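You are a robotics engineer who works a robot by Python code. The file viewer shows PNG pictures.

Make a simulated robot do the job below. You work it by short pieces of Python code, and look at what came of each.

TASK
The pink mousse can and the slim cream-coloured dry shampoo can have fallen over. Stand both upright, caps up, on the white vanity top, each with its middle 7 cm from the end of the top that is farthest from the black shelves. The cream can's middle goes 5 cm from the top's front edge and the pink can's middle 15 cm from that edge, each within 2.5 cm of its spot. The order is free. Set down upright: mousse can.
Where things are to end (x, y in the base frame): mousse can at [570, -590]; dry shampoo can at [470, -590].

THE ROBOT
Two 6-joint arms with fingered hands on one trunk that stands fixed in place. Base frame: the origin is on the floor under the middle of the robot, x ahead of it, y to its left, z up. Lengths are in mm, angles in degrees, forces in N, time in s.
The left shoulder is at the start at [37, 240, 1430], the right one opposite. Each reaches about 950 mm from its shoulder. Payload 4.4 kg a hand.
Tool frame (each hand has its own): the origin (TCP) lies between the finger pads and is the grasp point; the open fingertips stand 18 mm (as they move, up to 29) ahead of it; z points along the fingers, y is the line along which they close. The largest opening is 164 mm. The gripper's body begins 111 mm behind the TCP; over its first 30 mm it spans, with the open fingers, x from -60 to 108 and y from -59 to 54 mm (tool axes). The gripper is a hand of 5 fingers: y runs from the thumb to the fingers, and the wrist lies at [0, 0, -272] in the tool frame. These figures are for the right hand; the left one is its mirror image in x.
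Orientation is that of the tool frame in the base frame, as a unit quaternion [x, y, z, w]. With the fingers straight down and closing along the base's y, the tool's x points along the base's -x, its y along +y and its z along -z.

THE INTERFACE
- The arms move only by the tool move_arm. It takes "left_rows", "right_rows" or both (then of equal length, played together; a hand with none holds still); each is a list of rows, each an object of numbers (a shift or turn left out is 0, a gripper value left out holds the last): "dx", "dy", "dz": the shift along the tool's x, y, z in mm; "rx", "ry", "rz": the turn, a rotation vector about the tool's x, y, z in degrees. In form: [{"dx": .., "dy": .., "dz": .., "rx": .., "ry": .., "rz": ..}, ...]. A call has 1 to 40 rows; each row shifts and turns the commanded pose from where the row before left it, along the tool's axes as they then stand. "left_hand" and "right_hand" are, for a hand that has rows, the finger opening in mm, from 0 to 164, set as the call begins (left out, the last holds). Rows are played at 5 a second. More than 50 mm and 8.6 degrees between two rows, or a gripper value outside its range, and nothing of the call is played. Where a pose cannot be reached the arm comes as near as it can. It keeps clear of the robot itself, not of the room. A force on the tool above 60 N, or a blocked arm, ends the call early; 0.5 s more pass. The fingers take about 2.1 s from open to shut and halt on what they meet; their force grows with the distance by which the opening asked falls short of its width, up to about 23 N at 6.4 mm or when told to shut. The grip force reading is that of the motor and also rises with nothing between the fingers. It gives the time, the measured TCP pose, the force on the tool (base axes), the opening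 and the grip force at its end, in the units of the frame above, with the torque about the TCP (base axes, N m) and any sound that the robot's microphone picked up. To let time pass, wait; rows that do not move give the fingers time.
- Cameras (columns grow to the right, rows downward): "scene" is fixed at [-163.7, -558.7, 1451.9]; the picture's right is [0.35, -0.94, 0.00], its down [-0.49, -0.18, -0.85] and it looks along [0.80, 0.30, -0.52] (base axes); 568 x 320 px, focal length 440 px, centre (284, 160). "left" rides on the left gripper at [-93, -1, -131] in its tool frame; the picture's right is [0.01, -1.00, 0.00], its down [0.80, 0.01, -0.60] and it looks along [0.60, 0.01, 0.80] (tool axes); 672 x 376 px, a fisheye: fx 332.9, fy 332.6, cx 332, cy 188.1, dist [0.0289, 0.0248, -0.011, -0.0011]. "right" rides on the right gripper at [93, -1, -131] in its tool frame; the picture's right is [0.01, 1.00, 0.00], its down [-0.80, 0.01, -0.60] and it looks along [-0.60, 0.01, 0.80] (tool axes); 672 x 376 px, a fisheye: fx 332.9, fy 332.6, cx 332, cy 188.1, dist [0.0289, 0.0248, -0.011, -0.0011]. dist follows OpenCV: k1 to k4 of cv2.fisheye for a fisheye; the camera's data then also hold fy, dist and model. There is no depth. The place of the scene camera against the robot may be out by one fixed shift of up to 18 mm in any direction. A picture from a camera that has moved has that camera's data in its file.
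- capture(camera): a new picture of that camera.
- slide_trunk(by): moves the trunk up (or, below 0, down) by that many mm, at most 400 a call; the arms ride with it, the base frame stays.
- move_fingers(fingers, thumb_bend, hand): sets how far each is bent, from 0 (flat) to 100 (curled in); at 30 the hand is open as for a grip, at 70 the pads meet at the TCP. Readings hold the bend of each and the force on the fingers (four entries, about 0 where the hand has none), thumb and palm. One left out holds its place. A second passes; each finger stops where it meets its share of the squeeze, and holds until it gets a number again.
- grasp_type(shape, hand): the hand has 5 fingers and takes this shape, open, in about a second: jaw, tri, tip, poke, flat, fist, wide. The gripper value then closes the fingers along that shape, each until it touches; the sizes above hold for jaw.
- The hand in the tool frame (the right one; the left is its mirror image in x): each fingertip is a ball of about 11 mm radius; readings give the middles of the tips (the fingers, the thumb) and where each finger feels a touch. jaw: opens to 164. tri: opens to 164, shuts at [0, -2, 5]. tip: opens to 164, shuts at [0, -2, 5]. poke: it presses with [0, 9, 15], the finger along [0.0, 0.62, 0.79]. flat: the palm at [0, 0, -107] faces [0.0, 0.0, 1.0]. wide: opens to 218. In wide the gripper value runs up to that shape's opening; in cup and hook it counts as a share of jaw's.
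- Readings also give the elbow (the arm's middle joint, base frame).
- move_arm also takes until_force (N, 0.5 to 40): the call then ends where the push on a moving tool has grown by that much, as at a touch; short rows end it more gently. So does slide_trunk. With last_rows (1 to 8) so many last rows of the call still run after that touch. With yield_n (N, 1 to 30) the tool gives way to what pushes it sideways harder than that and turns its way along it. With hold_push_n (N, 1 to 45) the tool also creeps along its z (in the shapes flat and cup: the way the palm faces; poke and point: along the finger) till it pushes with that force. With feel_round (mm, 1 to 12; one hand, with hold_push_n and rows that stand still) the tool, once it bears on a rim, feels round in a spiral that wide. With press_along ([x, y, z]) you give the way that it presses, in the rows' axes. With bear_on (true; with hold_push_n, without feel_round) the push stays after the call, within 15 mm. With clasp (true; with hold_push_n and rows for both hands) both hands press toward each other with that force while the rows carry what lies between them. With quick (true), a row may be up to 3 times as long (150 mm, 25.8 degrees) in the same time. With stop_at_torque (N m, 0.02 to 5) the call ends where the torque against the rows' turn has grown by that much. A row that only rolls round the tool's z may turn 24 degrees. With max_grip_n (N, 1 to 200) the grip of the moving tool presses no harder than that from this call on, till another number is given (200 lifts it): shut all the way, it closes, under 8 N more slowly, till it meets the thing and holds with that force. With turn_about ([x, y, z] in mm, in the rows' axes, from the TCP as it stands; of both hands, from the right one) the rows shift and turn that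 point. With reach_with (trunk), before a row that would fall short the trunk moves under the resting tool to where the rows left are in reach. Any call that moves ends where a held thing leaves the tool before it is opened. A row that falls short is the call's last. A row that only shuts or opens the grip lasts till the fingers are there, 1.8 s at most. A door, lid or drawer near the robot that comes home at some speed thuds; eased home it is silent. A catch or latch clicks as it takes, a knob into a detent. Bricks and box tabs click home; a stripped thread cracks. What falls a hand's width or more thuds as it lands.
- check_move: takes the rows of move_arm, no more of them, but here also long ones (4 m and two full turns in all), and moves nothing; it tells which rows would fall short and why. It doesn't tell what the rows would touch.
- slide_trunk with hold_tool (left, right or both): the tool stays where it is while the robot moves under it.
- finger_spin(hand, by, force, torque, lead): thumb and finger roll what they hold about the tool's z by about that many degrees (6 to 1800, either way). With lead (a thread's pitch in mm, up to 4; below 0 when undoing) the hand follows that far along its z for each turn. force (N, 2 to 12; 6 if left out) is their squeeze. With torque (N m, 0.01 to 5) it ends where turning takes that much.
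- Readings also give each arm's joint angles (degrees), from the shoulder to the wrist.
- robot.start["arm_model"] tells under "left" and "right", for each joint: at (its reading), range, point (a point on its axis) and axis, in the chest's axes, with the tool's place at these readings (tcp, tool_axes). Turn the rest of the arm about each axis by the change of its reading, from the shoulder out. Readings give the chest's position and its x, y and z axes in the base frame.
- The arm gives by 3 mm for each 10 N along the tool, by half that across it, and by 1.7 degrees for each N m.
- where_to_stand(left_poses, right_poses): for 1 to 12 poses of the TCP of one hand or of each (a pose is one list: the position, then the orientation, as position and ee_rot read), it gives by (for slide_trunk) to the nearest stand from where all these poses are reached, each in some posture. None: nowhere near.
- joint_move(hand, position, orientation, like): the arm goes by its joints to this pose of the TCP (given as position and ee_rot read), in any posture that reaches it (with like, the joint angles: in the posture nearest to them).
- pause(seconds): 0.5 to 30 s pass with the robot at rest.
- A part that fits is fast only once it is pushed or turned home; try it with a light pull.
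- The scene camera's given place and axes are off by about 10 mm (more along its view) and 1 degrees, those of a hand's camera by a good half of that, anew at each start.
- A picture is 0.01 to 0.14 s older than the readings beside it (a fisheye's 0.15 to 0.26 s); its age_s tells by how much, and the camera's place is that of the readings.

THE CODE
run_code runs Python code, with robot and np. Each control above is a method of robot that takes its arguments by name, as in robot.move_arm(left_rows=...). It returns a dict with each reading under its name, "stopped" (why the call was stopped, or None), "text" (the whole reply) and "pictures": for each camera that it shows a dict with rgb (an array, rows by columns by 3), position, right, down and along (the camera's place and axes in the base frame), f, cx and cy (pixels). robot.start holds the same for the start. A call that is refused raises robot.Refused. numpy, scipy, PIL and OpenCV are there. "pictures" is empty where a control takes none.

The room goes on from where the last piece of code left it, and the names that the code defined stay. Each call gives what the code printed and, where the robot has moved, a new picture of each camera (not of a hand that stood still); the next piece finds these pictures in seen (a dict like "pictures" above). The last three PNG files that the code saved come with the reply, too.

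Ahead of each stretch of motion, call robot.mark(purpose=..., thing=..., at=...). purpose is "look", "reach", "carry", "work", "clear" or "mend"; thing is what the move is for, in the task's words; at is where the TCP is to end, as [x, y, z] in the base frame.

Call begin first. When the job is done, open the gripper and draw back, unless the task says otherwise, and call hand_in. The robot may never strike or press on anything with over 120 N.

Request:
begin()

```text
The code runs in /workdir/runs/start0.
t: 0.0
left_position: [654.1, 241.1, 979.6]
left_ee_rot: [0.0, 1.0, 0.001, -0.001]
left_force: [0.2, -0.1, -0.3]
left_torque: [0.0, -0.03, 0.01]
left_grip_width: 163.7
left_grasp_force: 0.1
left_shape: jaw
left_bend: [30.0, 30.0]
left_finger forces: [0.1, 0.0, 0.0, 0.0, 0.0, 0.1]
left_fingertips: [[-42.6, 93.1, 6.5], [-13.2, 93.2, 5.7], [13.9, 93.2, 6.3], [43.4, 92.7, 5.6], [-0.2, -96.9, 2.7]]
left_joint angles: [48.8, 12.4, 0.0, 53.9, 14.3, -101.1, 96.6]
left_elbow: [318.7, 275.2, 1222.0]
right_position: [413.9, -554.5, 1213.2]
right_ee_rot: [-0.001, 1.0, 0.001, 0.0]
right_force: [-0.8, 0.9, 0.8]
right_torque: [0.0, -0.02, -0.01]
right_grip_width: 163.9
right_grasp_force: 0.0
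right_shape: jaw
right_bend: [30.0, 30.0]
right_finger forces: [0.1, 0.0, 0.0, 0.1, 0.1, 0.1]
right_fingertips: [[43.0, 92.7, 7.1], [14.7, 93.1, 6.7], [-13.7, 93.1, 7.6], [-42.9, 93.0, 6.7], [-0.3, -96.2, 4.0]]
right_joint angles: [-29.1, 134.9, 0.0, 95.0, -44.8, 58.2, 84.6]
right_elbow: [115.7, -501.3, 1639.7]
trunk travel left (down, up): [-675.0, 67.0]
chest position: [8.5, -3.7, 1421.7]
chest axes: [[1.0, 0.0, -0.0073], [0.0, 1.0, 0.0021], [0.0073, -0.0021, 1.0]]
at 0 s; pictures: scene, right, left
```

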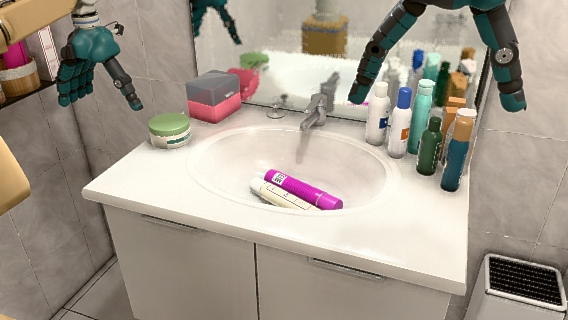

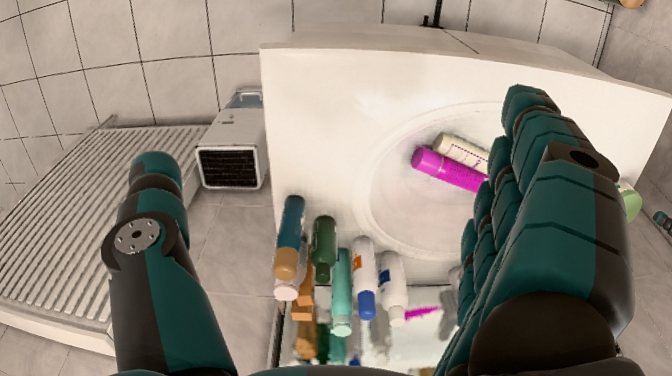

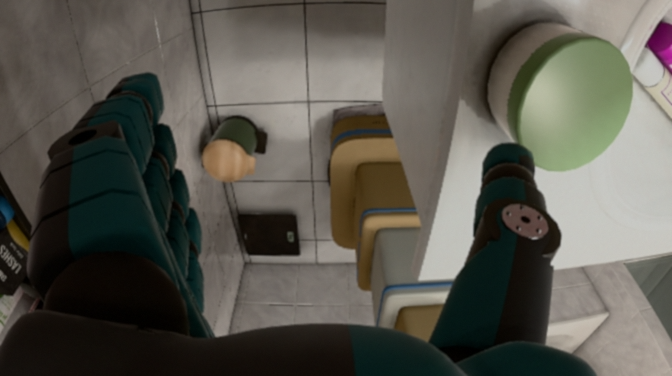

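```python
import cv2, json
from PIL import Image
S=robot.start
print(S.keys())
for k,p in S['pictures'].items():
    print(k,{a:b for a,b in p.items() if a!='rgb'})
print(S['arm_model'])
def big(p,box,scale,name):
    im=Image.fromarray(np.asarray(p['rgb']).astype(np.uint8)).crop(box)
    im=im.resize((im.width*scale,im.height*scale),Image.BICUBIC); im.save(name)
big(S['pictures']['scene'],(0,0,568,320),3,'a.png')
big(S['pictures']['scene'],(230,150,370,230),10,'b.png')
big(S['pictures']['right'],(380,100,520,220),9,'c.png')
```

```text
dict_keys(['stopped', 'text', 't', 'left_position', 'left_ee_rot', 'left_force', 'left_torque', 'left_grip_width', 'left_grasp_force', 'left_shape', 'left_bend', 'left_finger forces', 'left_fingertips', 'left_joint angles', 'left_elbow', 'right_position', 'right_ee_rot', 'right_force', 'right_torque', 'right_grip_width', 'right_grasp_force', 'right_shape', 'right_bend', 'right_finger forces', 'right_fingertips', 'right_joint angles', 'right_elbow', 'trunk travel left (down, up)', 'chest position', 'chest axes', 'pictures', 'arm_model'])
scene {'position': array([-163.7, -558.7, 1451.9]), 'right': array([ 0.3479, -0.9375,  0.    ]), 'down': array([-0.4895, -0.1816, -0.8529]), 'along': array([ 0.7996,  0.2967, -0.5221]), 'f': 439.6, 'cx': 284.0, 'cy': 160.0, 'age_s': 0.082}
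right {'position': array([ 320.1, -556.3, 1345. ]), 'right': array([-1.530e-02,  9.999e-01,  3.000e-04]), 'down': array([0.7993, 0.0122, 0.6008]), 'along': array([ 0.6007,  0.0094, -0.7994]), 'f': 332.9, 'cx': 332.0, 'cy': 188.1, 'fy': 332.6, 'dist': array([ 0.0289,  0.0248, -0.011 , -0.0011]), 'model': 'fisheye', 'age_s': 0.217}
left {'position': array([ 747.2,  240.2, 1110.6]), 'right': array([-0.0128, -0.9999, -0.0016]), 'down': array([-0.7999,  0.0093,  0.6   ]), 'along': array([-0.5999,  0.009 , -0.7999]), 'f': 332.9, 'cx': 332.0, 'cy': 188.1, 'fy': 332.6, 'dist': array([ 0.0289,  0.0248, -0.011 , -0.0011]), 'model': 'fisheye', 'age_s': 0.174}
{'left': {'at': [48.84, 12.38, 0.0, 53.94, 14.29, -101.06, 96.62], 'range': [[-66.0, 170.0], [-23.0, 147.0], [0.0, 0.0], [2.0, 144.0], [-164.0, 164.0], [-115.0, 115.0], [-172.0, 172.0]], 'point': [[11.0, 173.4, 0.8], [27.0, 243.3, 7.7], [107.0, 255.2, -60.9], [313.9, 276.2, -198.7], [422.4, 271.3, -206.6], [638.2, 246.3, -161.3], [638.9, 246.1, -216.3]], 'axis': [[0.0019, -0.956, -0.2935], [0.6536, -0.221, 0.7239], [0.0, 0.0, 0.0], [-0.0616, -0.9688, -0.2401], [-0.9724, 0.1125, -0.2044], [-0.1152, -0.9933, 0.0016], [-0.0125, 0.003, 0.9999]], 'slides': [False, False, False, False, False, False, False], 'tcp': [641.6, 245.5, -433.3], 'tool_axes': [[-0.9999, 0.0, -0.0125], [0.0, 1.0, -0.003], [0.0125, -0.003, -0.9999]]}, 'right': {'at': [-29.05, 134.94, 0.0, 95.03, -44.78, 58.21, 84.56], 'range': [[-66.0, 170.0], [-23.0, 147.0], [0.0, 0.0], [2.0, 144.0], [-164.0, 164.0], [-115.0, 115.0], [-172.0, 172.0]], 'point': [[11.0, -167.4, 1.5], [0.6, -238.6, 4.1], [24.2, -315.4, 73.4], [106.2, -499.0, 221.0], [204.6, -530.0, 186.2], [394.2, -547.9, 72.2], [395.0, -548.1, 17.2]], 'axis': [[-0.0019, -0.9547, 0.2975], [-0.8771, 0.1445, 0.4581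], [0.0, 0.0, 0.0], [0.426, 0.6747, 0.6028], [0.8543, -0.0805, -0.5136], [0.0925, 0.9957, -0.0023], [0.0152, -0.0037, -0.9999]], 'slides': [False, False, False, False, False, False, False], 'tcp': [398.3, -548.9, -199.7], 'tool_axes': [[-0.9999, -0.0023, -0.0152], [-0.0023, 1.0, -0.0038], [0.0152, -0.0037, -0.9999]]}}
at 0 s; pictures: a.png, b.png, c.png
```

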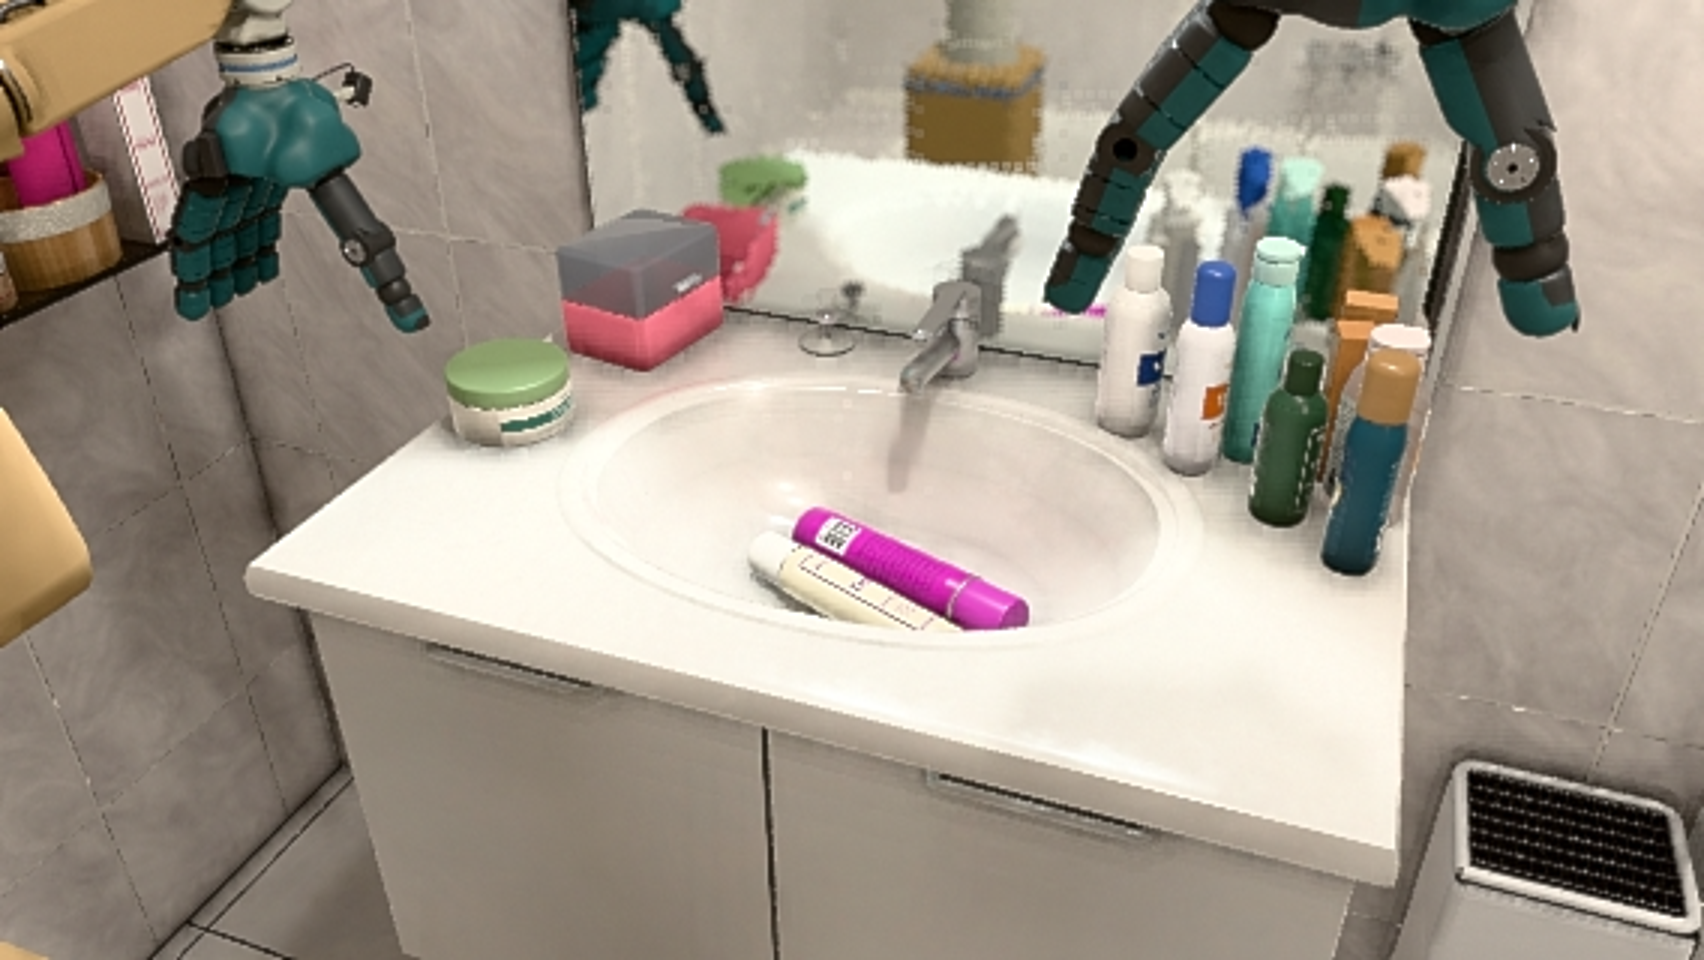

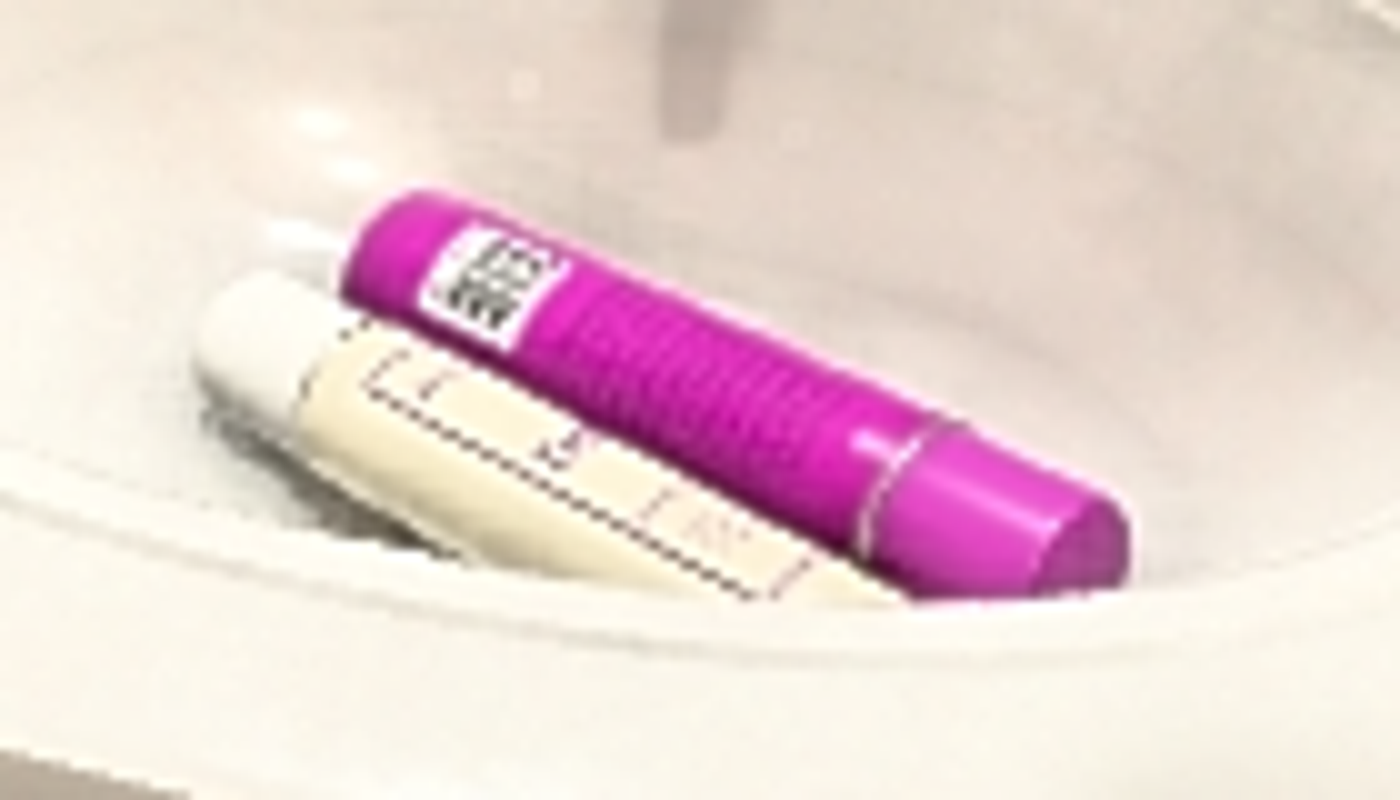

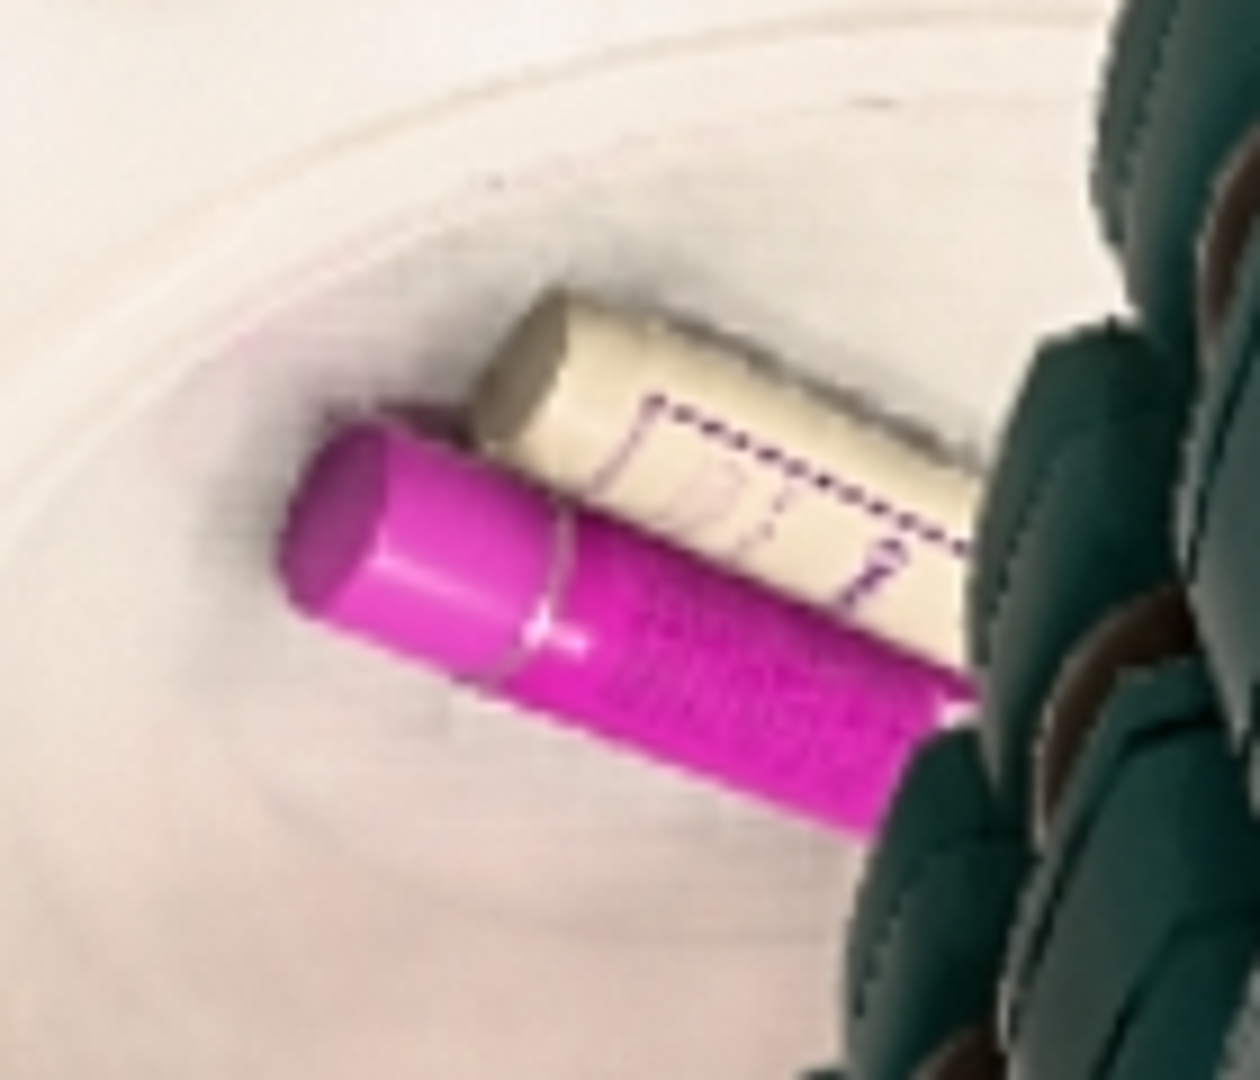

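```python
from scipy.spatial.transform import Rotation as Rot
from scipy.optimize import least_squares
np.set_printoptions(precision=1,suppress=True,linewidth=150)
def ray(p,u,v):
    if p.get('model')=='fisheye':
        K=np.array([[p['f'],0,p['cx']],[0,p['fy'],p['cy']],[0,0,1.]])
        x,y=cv2.fisheye.undistortPoints(np.array([[[u,v]]],float),K,np.array(p['dist'],float).reshape(4,1))[0,0]
    else:
        x,y=(u-p['cx'])/p['f'],(v-p['cy'])/p['f']
    d=x*np.array(p['right'])+y*np.array(p['down'])+np.array(p['along'])
    return np.array(p['position'],float),d/np.linalg.norm(d)
def proj(p,P):
    P=np.atleast_2d(np.array(P,float))-np.array(p['position'])
    c=np.stack([P@p['right'],P@p['down'],P@p['along']],1)
    if p.get('model')=='fisheye':
        r=np.hypot(c[:,0],c[:,1]); th=np.arctan2(r,c[:,2]); k=p['dist']
        td=th*(1+k[0]*th**2+k[1]*th**4+k[2]*th**6+k[3]*th**8)
        s=td/np.maximum(r,1e-9)
        return np.stack([p['cx']+p['f']*c[:,0]*s,p['cy']+p['fy']*c[:,1]*s],1)
    return np.stack([p['cx']+p['f']*c[:,0]/c[:,2],p['cy']+p['f']*c[:,1]/c[:,2]],1)
def tri(*obs):
    A=np.zeros((3,3));b=np.zeros(3);rs=[]
    for p,u,v in obs:
        o,d=ray(p,u,v);M=np.eye(3)-np.outer(d,d);A+=M;b+=M@o;rs.append((o,M))
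    X=np.linalg.solve(A,b)
    return X,[round(float(np.linalg.norm(M@(X-o))),1) for o,M in rs]
def onz(p,u,v,z):
    o,d=ray(p,u,v);return o+d*(z-o[2])/d[2]
P0=S['pictures'];sc,rc,lc=P0['scene'],P0['right'],P0['left']
print('corner',tri((sc,465,286),(rc,260,48)))
print('pink cap end',tri((sc,338,205.5),(rc,417.2,157.8)))
print('pink ring top',tri((sc,321,194.5),(rc,440.3,169.5)))
print('cream label',tri((sc,286.8,195),(rc,477,163.7)))
print('teal bottle cap',tri((sc,464,119),(rc,286,258)))
print('blue cap',tri((sc,405,89),(rc,367,314)))
print('green jar',tri((sc,169,122),(lc,575,103)))
big(rc,(200,0,672,376),3,'a.png')
big(lc,(400,0,672,300),4,'b.png')
```

```text
corner (array([ 423.8, -657.9,  889.6]), [4.5, 4.5])
pink cap end (array([ 627.7, -396.6,  841.5]), [0.7, 0.7])
pink ring top (array([ 648.5, -349.8,  846.6]), [0.3, 0.3])
cream label (array([ 647.5, -265.4,  824.1]), [0.6, 0.6])
teal bottle cap (array([ 589.4, -606.7, 1113.1]), [5.7, 5.7])
blue cap (array([ 714.1, -500.1, 1104.8]), [2.8, 2.8])
green jar (array([687.8,  80.8, 938.9]), [6.1, 6.1])
at 0 s; pictures: a.png, b.png
```

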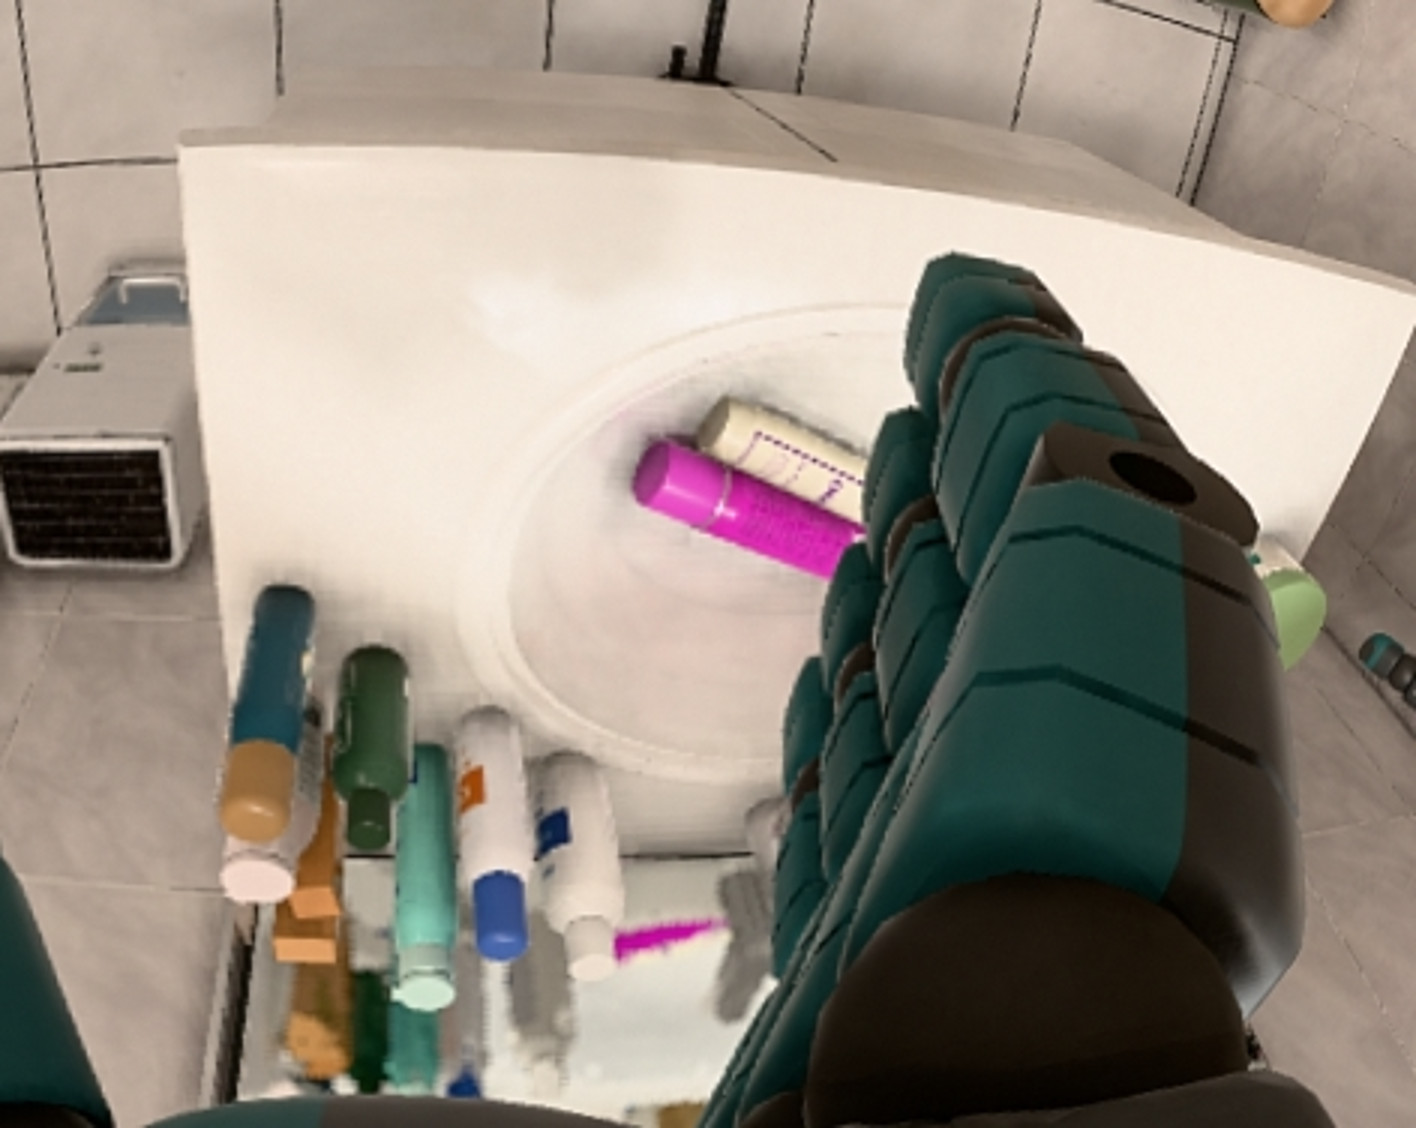

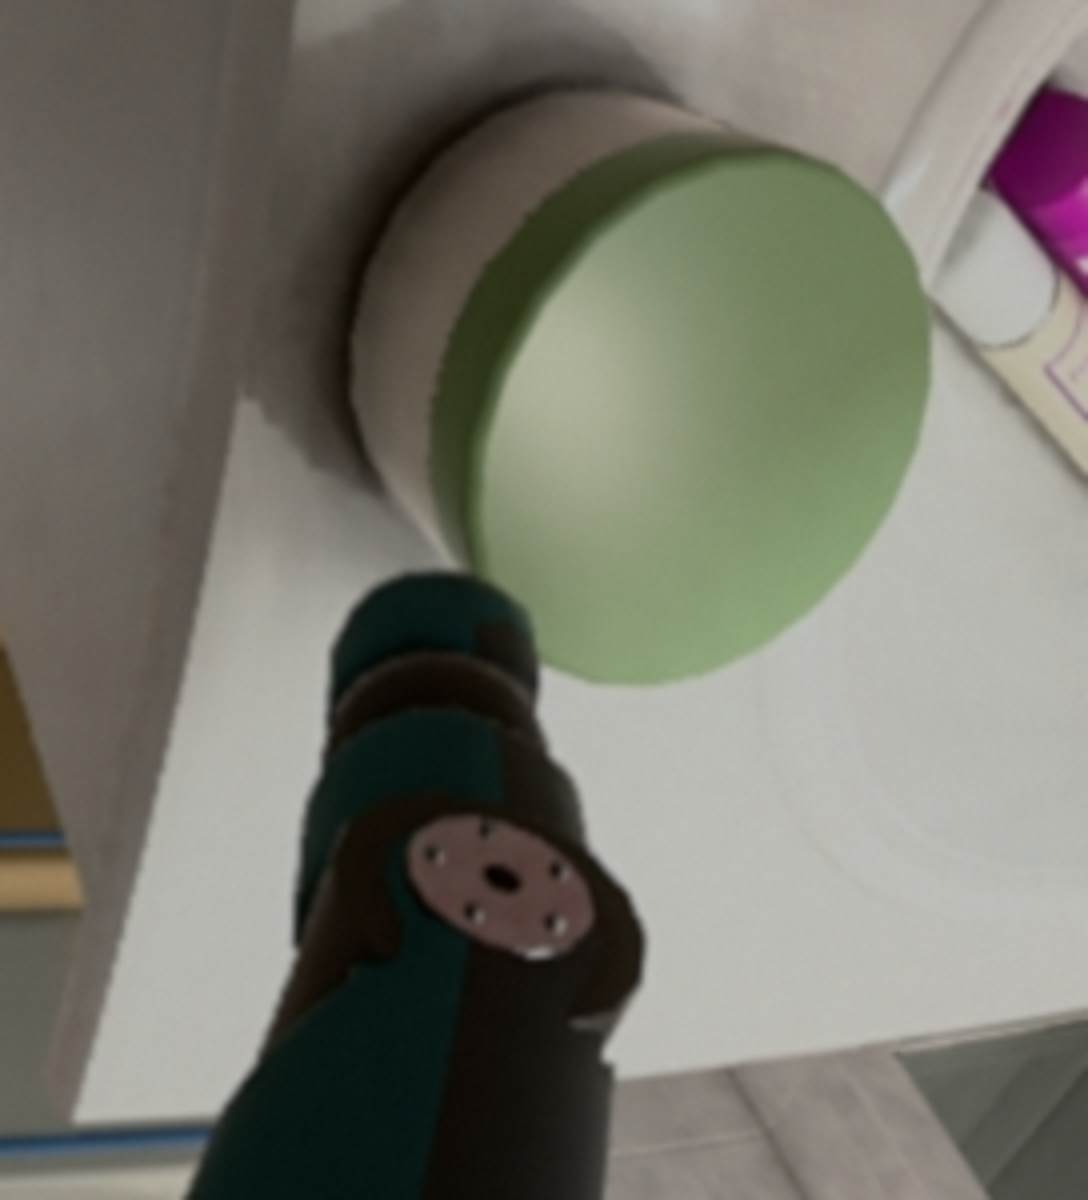

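```python
def pose(r,h='right'):
    return np.array(r[h+'_position'],float),Rot.from_quat(r[h+'_ee_rot'])
def draw(p,box,scale,name,pts=(),lines=()):
    im=np.array(Image.fromarray(np.asarray(p['rgb']).astype(np.uint8)).crop(box).resize(((box[2]-box[0])*scale,(box[3]-box[1])*scale),Image.BICUBIC))
    f=lambda P:((proj(p,P)+0.5-np.array(box[:2]))*scale)
    for P,r,c in pts:
        q=f(P)[0]; rr=r*p['f']/np.linalg.norm(np.array(P)-p['position'])*scale
        cv2.circle(im,(int(q[0]),int(q[1])),max(2,int(rr)),c,1,cv2.LINE_AA)
    for L,c in lines:
        cv2.polylines(im,[f(L).astype(np.int32)],False,c,1,cv2.LINE_AA)
    Image.fromarray(im).save(name)
pts=[]
for h in('left','right'):
    p,R=pose(S,h)
    for t in S[h+'_fingertips']: pts.append((p+R.apply(t),11,(255,0,0)))
def seg(a,b,n=20): return np.linspace(a,b,n)
for z in (850,870,890):
    print(z,'scene FR',onz(sc,465,286,z),'FL',onz(sc,82.5,190,z),'| right FR',onz(rc,260,48.5,z),'FL',onz(rc,671,98,z),'| left FL',onz(lc,418.5,280,z))
lines=[(np.vstack([seg([900,-660,z],[420,-660,z]),seg([420,-660,z],[420,150,z])]),c) for z,c in((860,(255,0,0)),(890,(0,0,255)))]
draw(sc,(0,0,568,320),3,'a.png',pts,lines)
draw(rc,(0,0,672,376),2,'b.png',pts,lines)
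draw(lc,(0,0,672,376),2,'c.png',pts,lines)
```

```text
850 scene FR [ 466.5 -669.7  850. ] FL [465.6 181.9 850. ] | right FR [ 433.2 -661.8  850. ] FL [438.2 175.6 850. ] | left FL [400.4 132.1 850. ]
870 scene FR [ 445.5 -666.   870. ] FL [444.7 157.3 870. ] | right FR [ 428.7 -657.5  870. ] FL [433.4 146.1 870. ] | left FL [427.  140.4 870. ]
890 scene FR [ 424.6 -662.3  890. ] FL [423.8 132.7 890. ] | right FR [ 424.1 -653.3  890. ] FL [428.6 116.5 890. ] | left FL [453.6 148.7 890. ]
at 0 s; pictures: a.png, b.png, c.png
```

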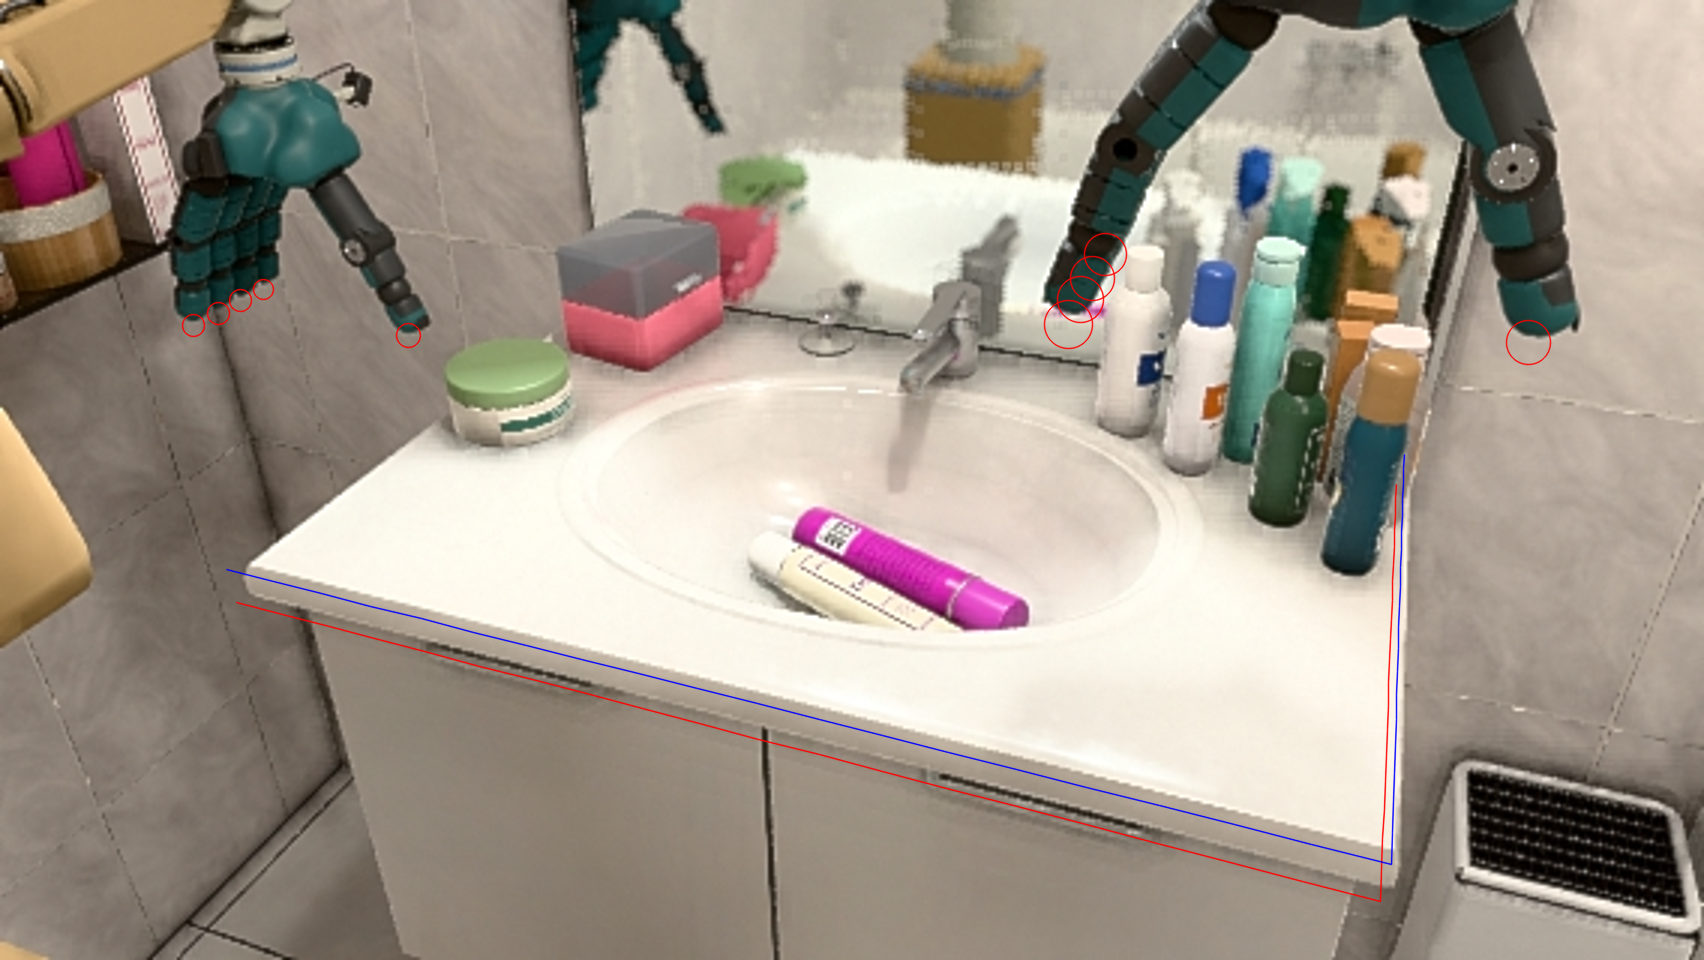

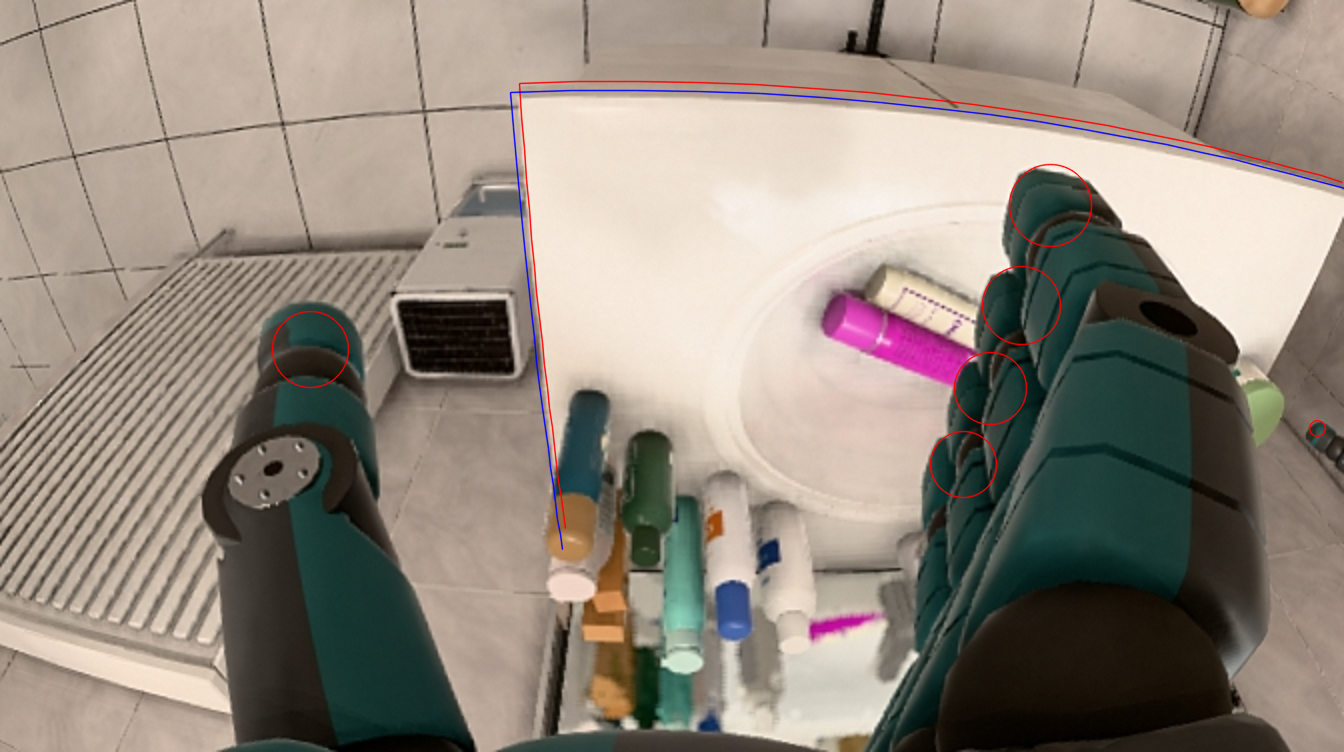

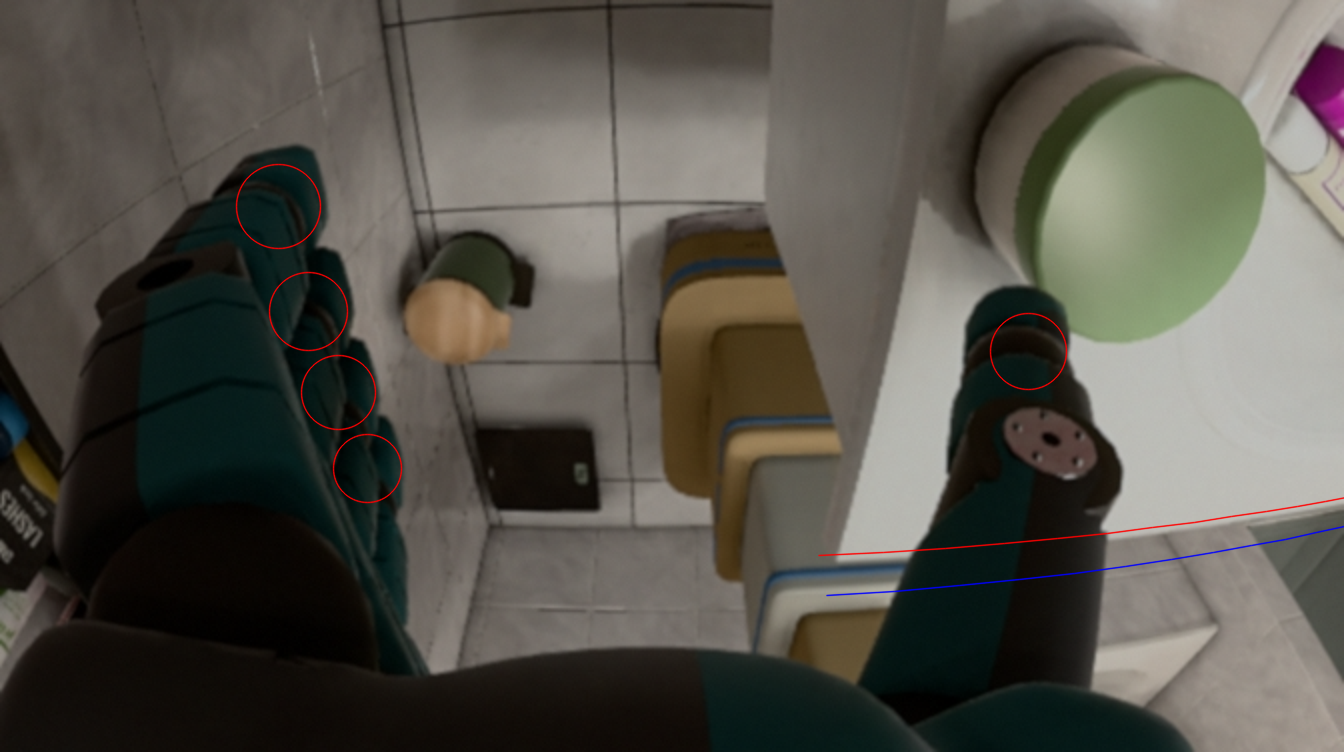

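```python
def adj(p,d):
    # d: shift (cam axes) and rotation (cam axes, deg)
    q=dict(p);M=np.stack([p['right'],p['down'],p['along']],1)
    q['position']=np.array(p['position'])+M@d[:3]
    M2=M@Rot.from_rotvec(np.radians(d[3:6])).as_matrix()
    q['right'],q['down'],q['along']=M2.T
    return q
big(sc,(40,40,200,200),7,'a.png')
big(sc,(330,50,540,200),7,'b.png')
big(rc,(260,180,420,350),7,'c.png')
AM=S['arm_model']['right']
CH=(np.array(S['chest position']),np.array(S['chest axes']).T)
def fk(q,h='right',ch=None):
    A=S['arm_model'][h];ch=ch or CH
    R=np.eye(3);t=np.zeros(3);pts=[]
    for i in range(7):
        p=np.array(A['point'][i]);pts.append(R@p+t)
        a=np.array(A['axis'][i])
        if np.linalg.norm(a)<.5: continue
        Ri=Rot.from_rotvec(a/np.linalg.norm(a)*np.radians(q[i]-A['at'][i])).as_matrix()
        t=R@(p-Ri@p)+t;R=R@Ri
    P=R@np.array(A['tcp'])+t;T=R@np.array(A['tool_axes']).T
    return ch[0]+ch[1]@P,Rot.from_matrix(ch[1]@T),[ch[0]+ch[1]@x for x in pts]
print(fk(S['right_joint angles'])[0],fk(S['right_joint angles'])[1].as_quat()*1000)
idx=[0,1,3,4,5,6]
def ik(P,R,q0,h='right',ch=None):
    rg=np.array(S['arm_model'][h]['range'])[idx]
    def f(x):
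        q=np.zeros(7);q[idx]=x;p,r,_=fk(q,h,ch)
        return np.r_[p-P,np.degrees((r*R.inv()).as_rotvec())*4]
    s=least_squares(f,np.clip(np.array(q0,float)[idx],rg[:,0]+.1,rg[:,1]-.1),bounds=(rg[:,0],rg[:,1]))
    q=np.zeros(7);q[idx]=s.x
    return q,np.linalg.norm(s.fun)
def frame(x,z):
    z=np.array(z,float);z/=np.linalg.norm(z);x=np.array(x,float);x-=z*(x@z);x/=np.linalg.norm(x)
    return Rot.from_matrix(np.stack([x,np.cross(z,x),z],1))
```

```text
[ 405.2 -552.6 1217.6] [  -0.4 1000.    -0.8    3.8]
at 0 s; pictures: a.png, b.png, c.png
```

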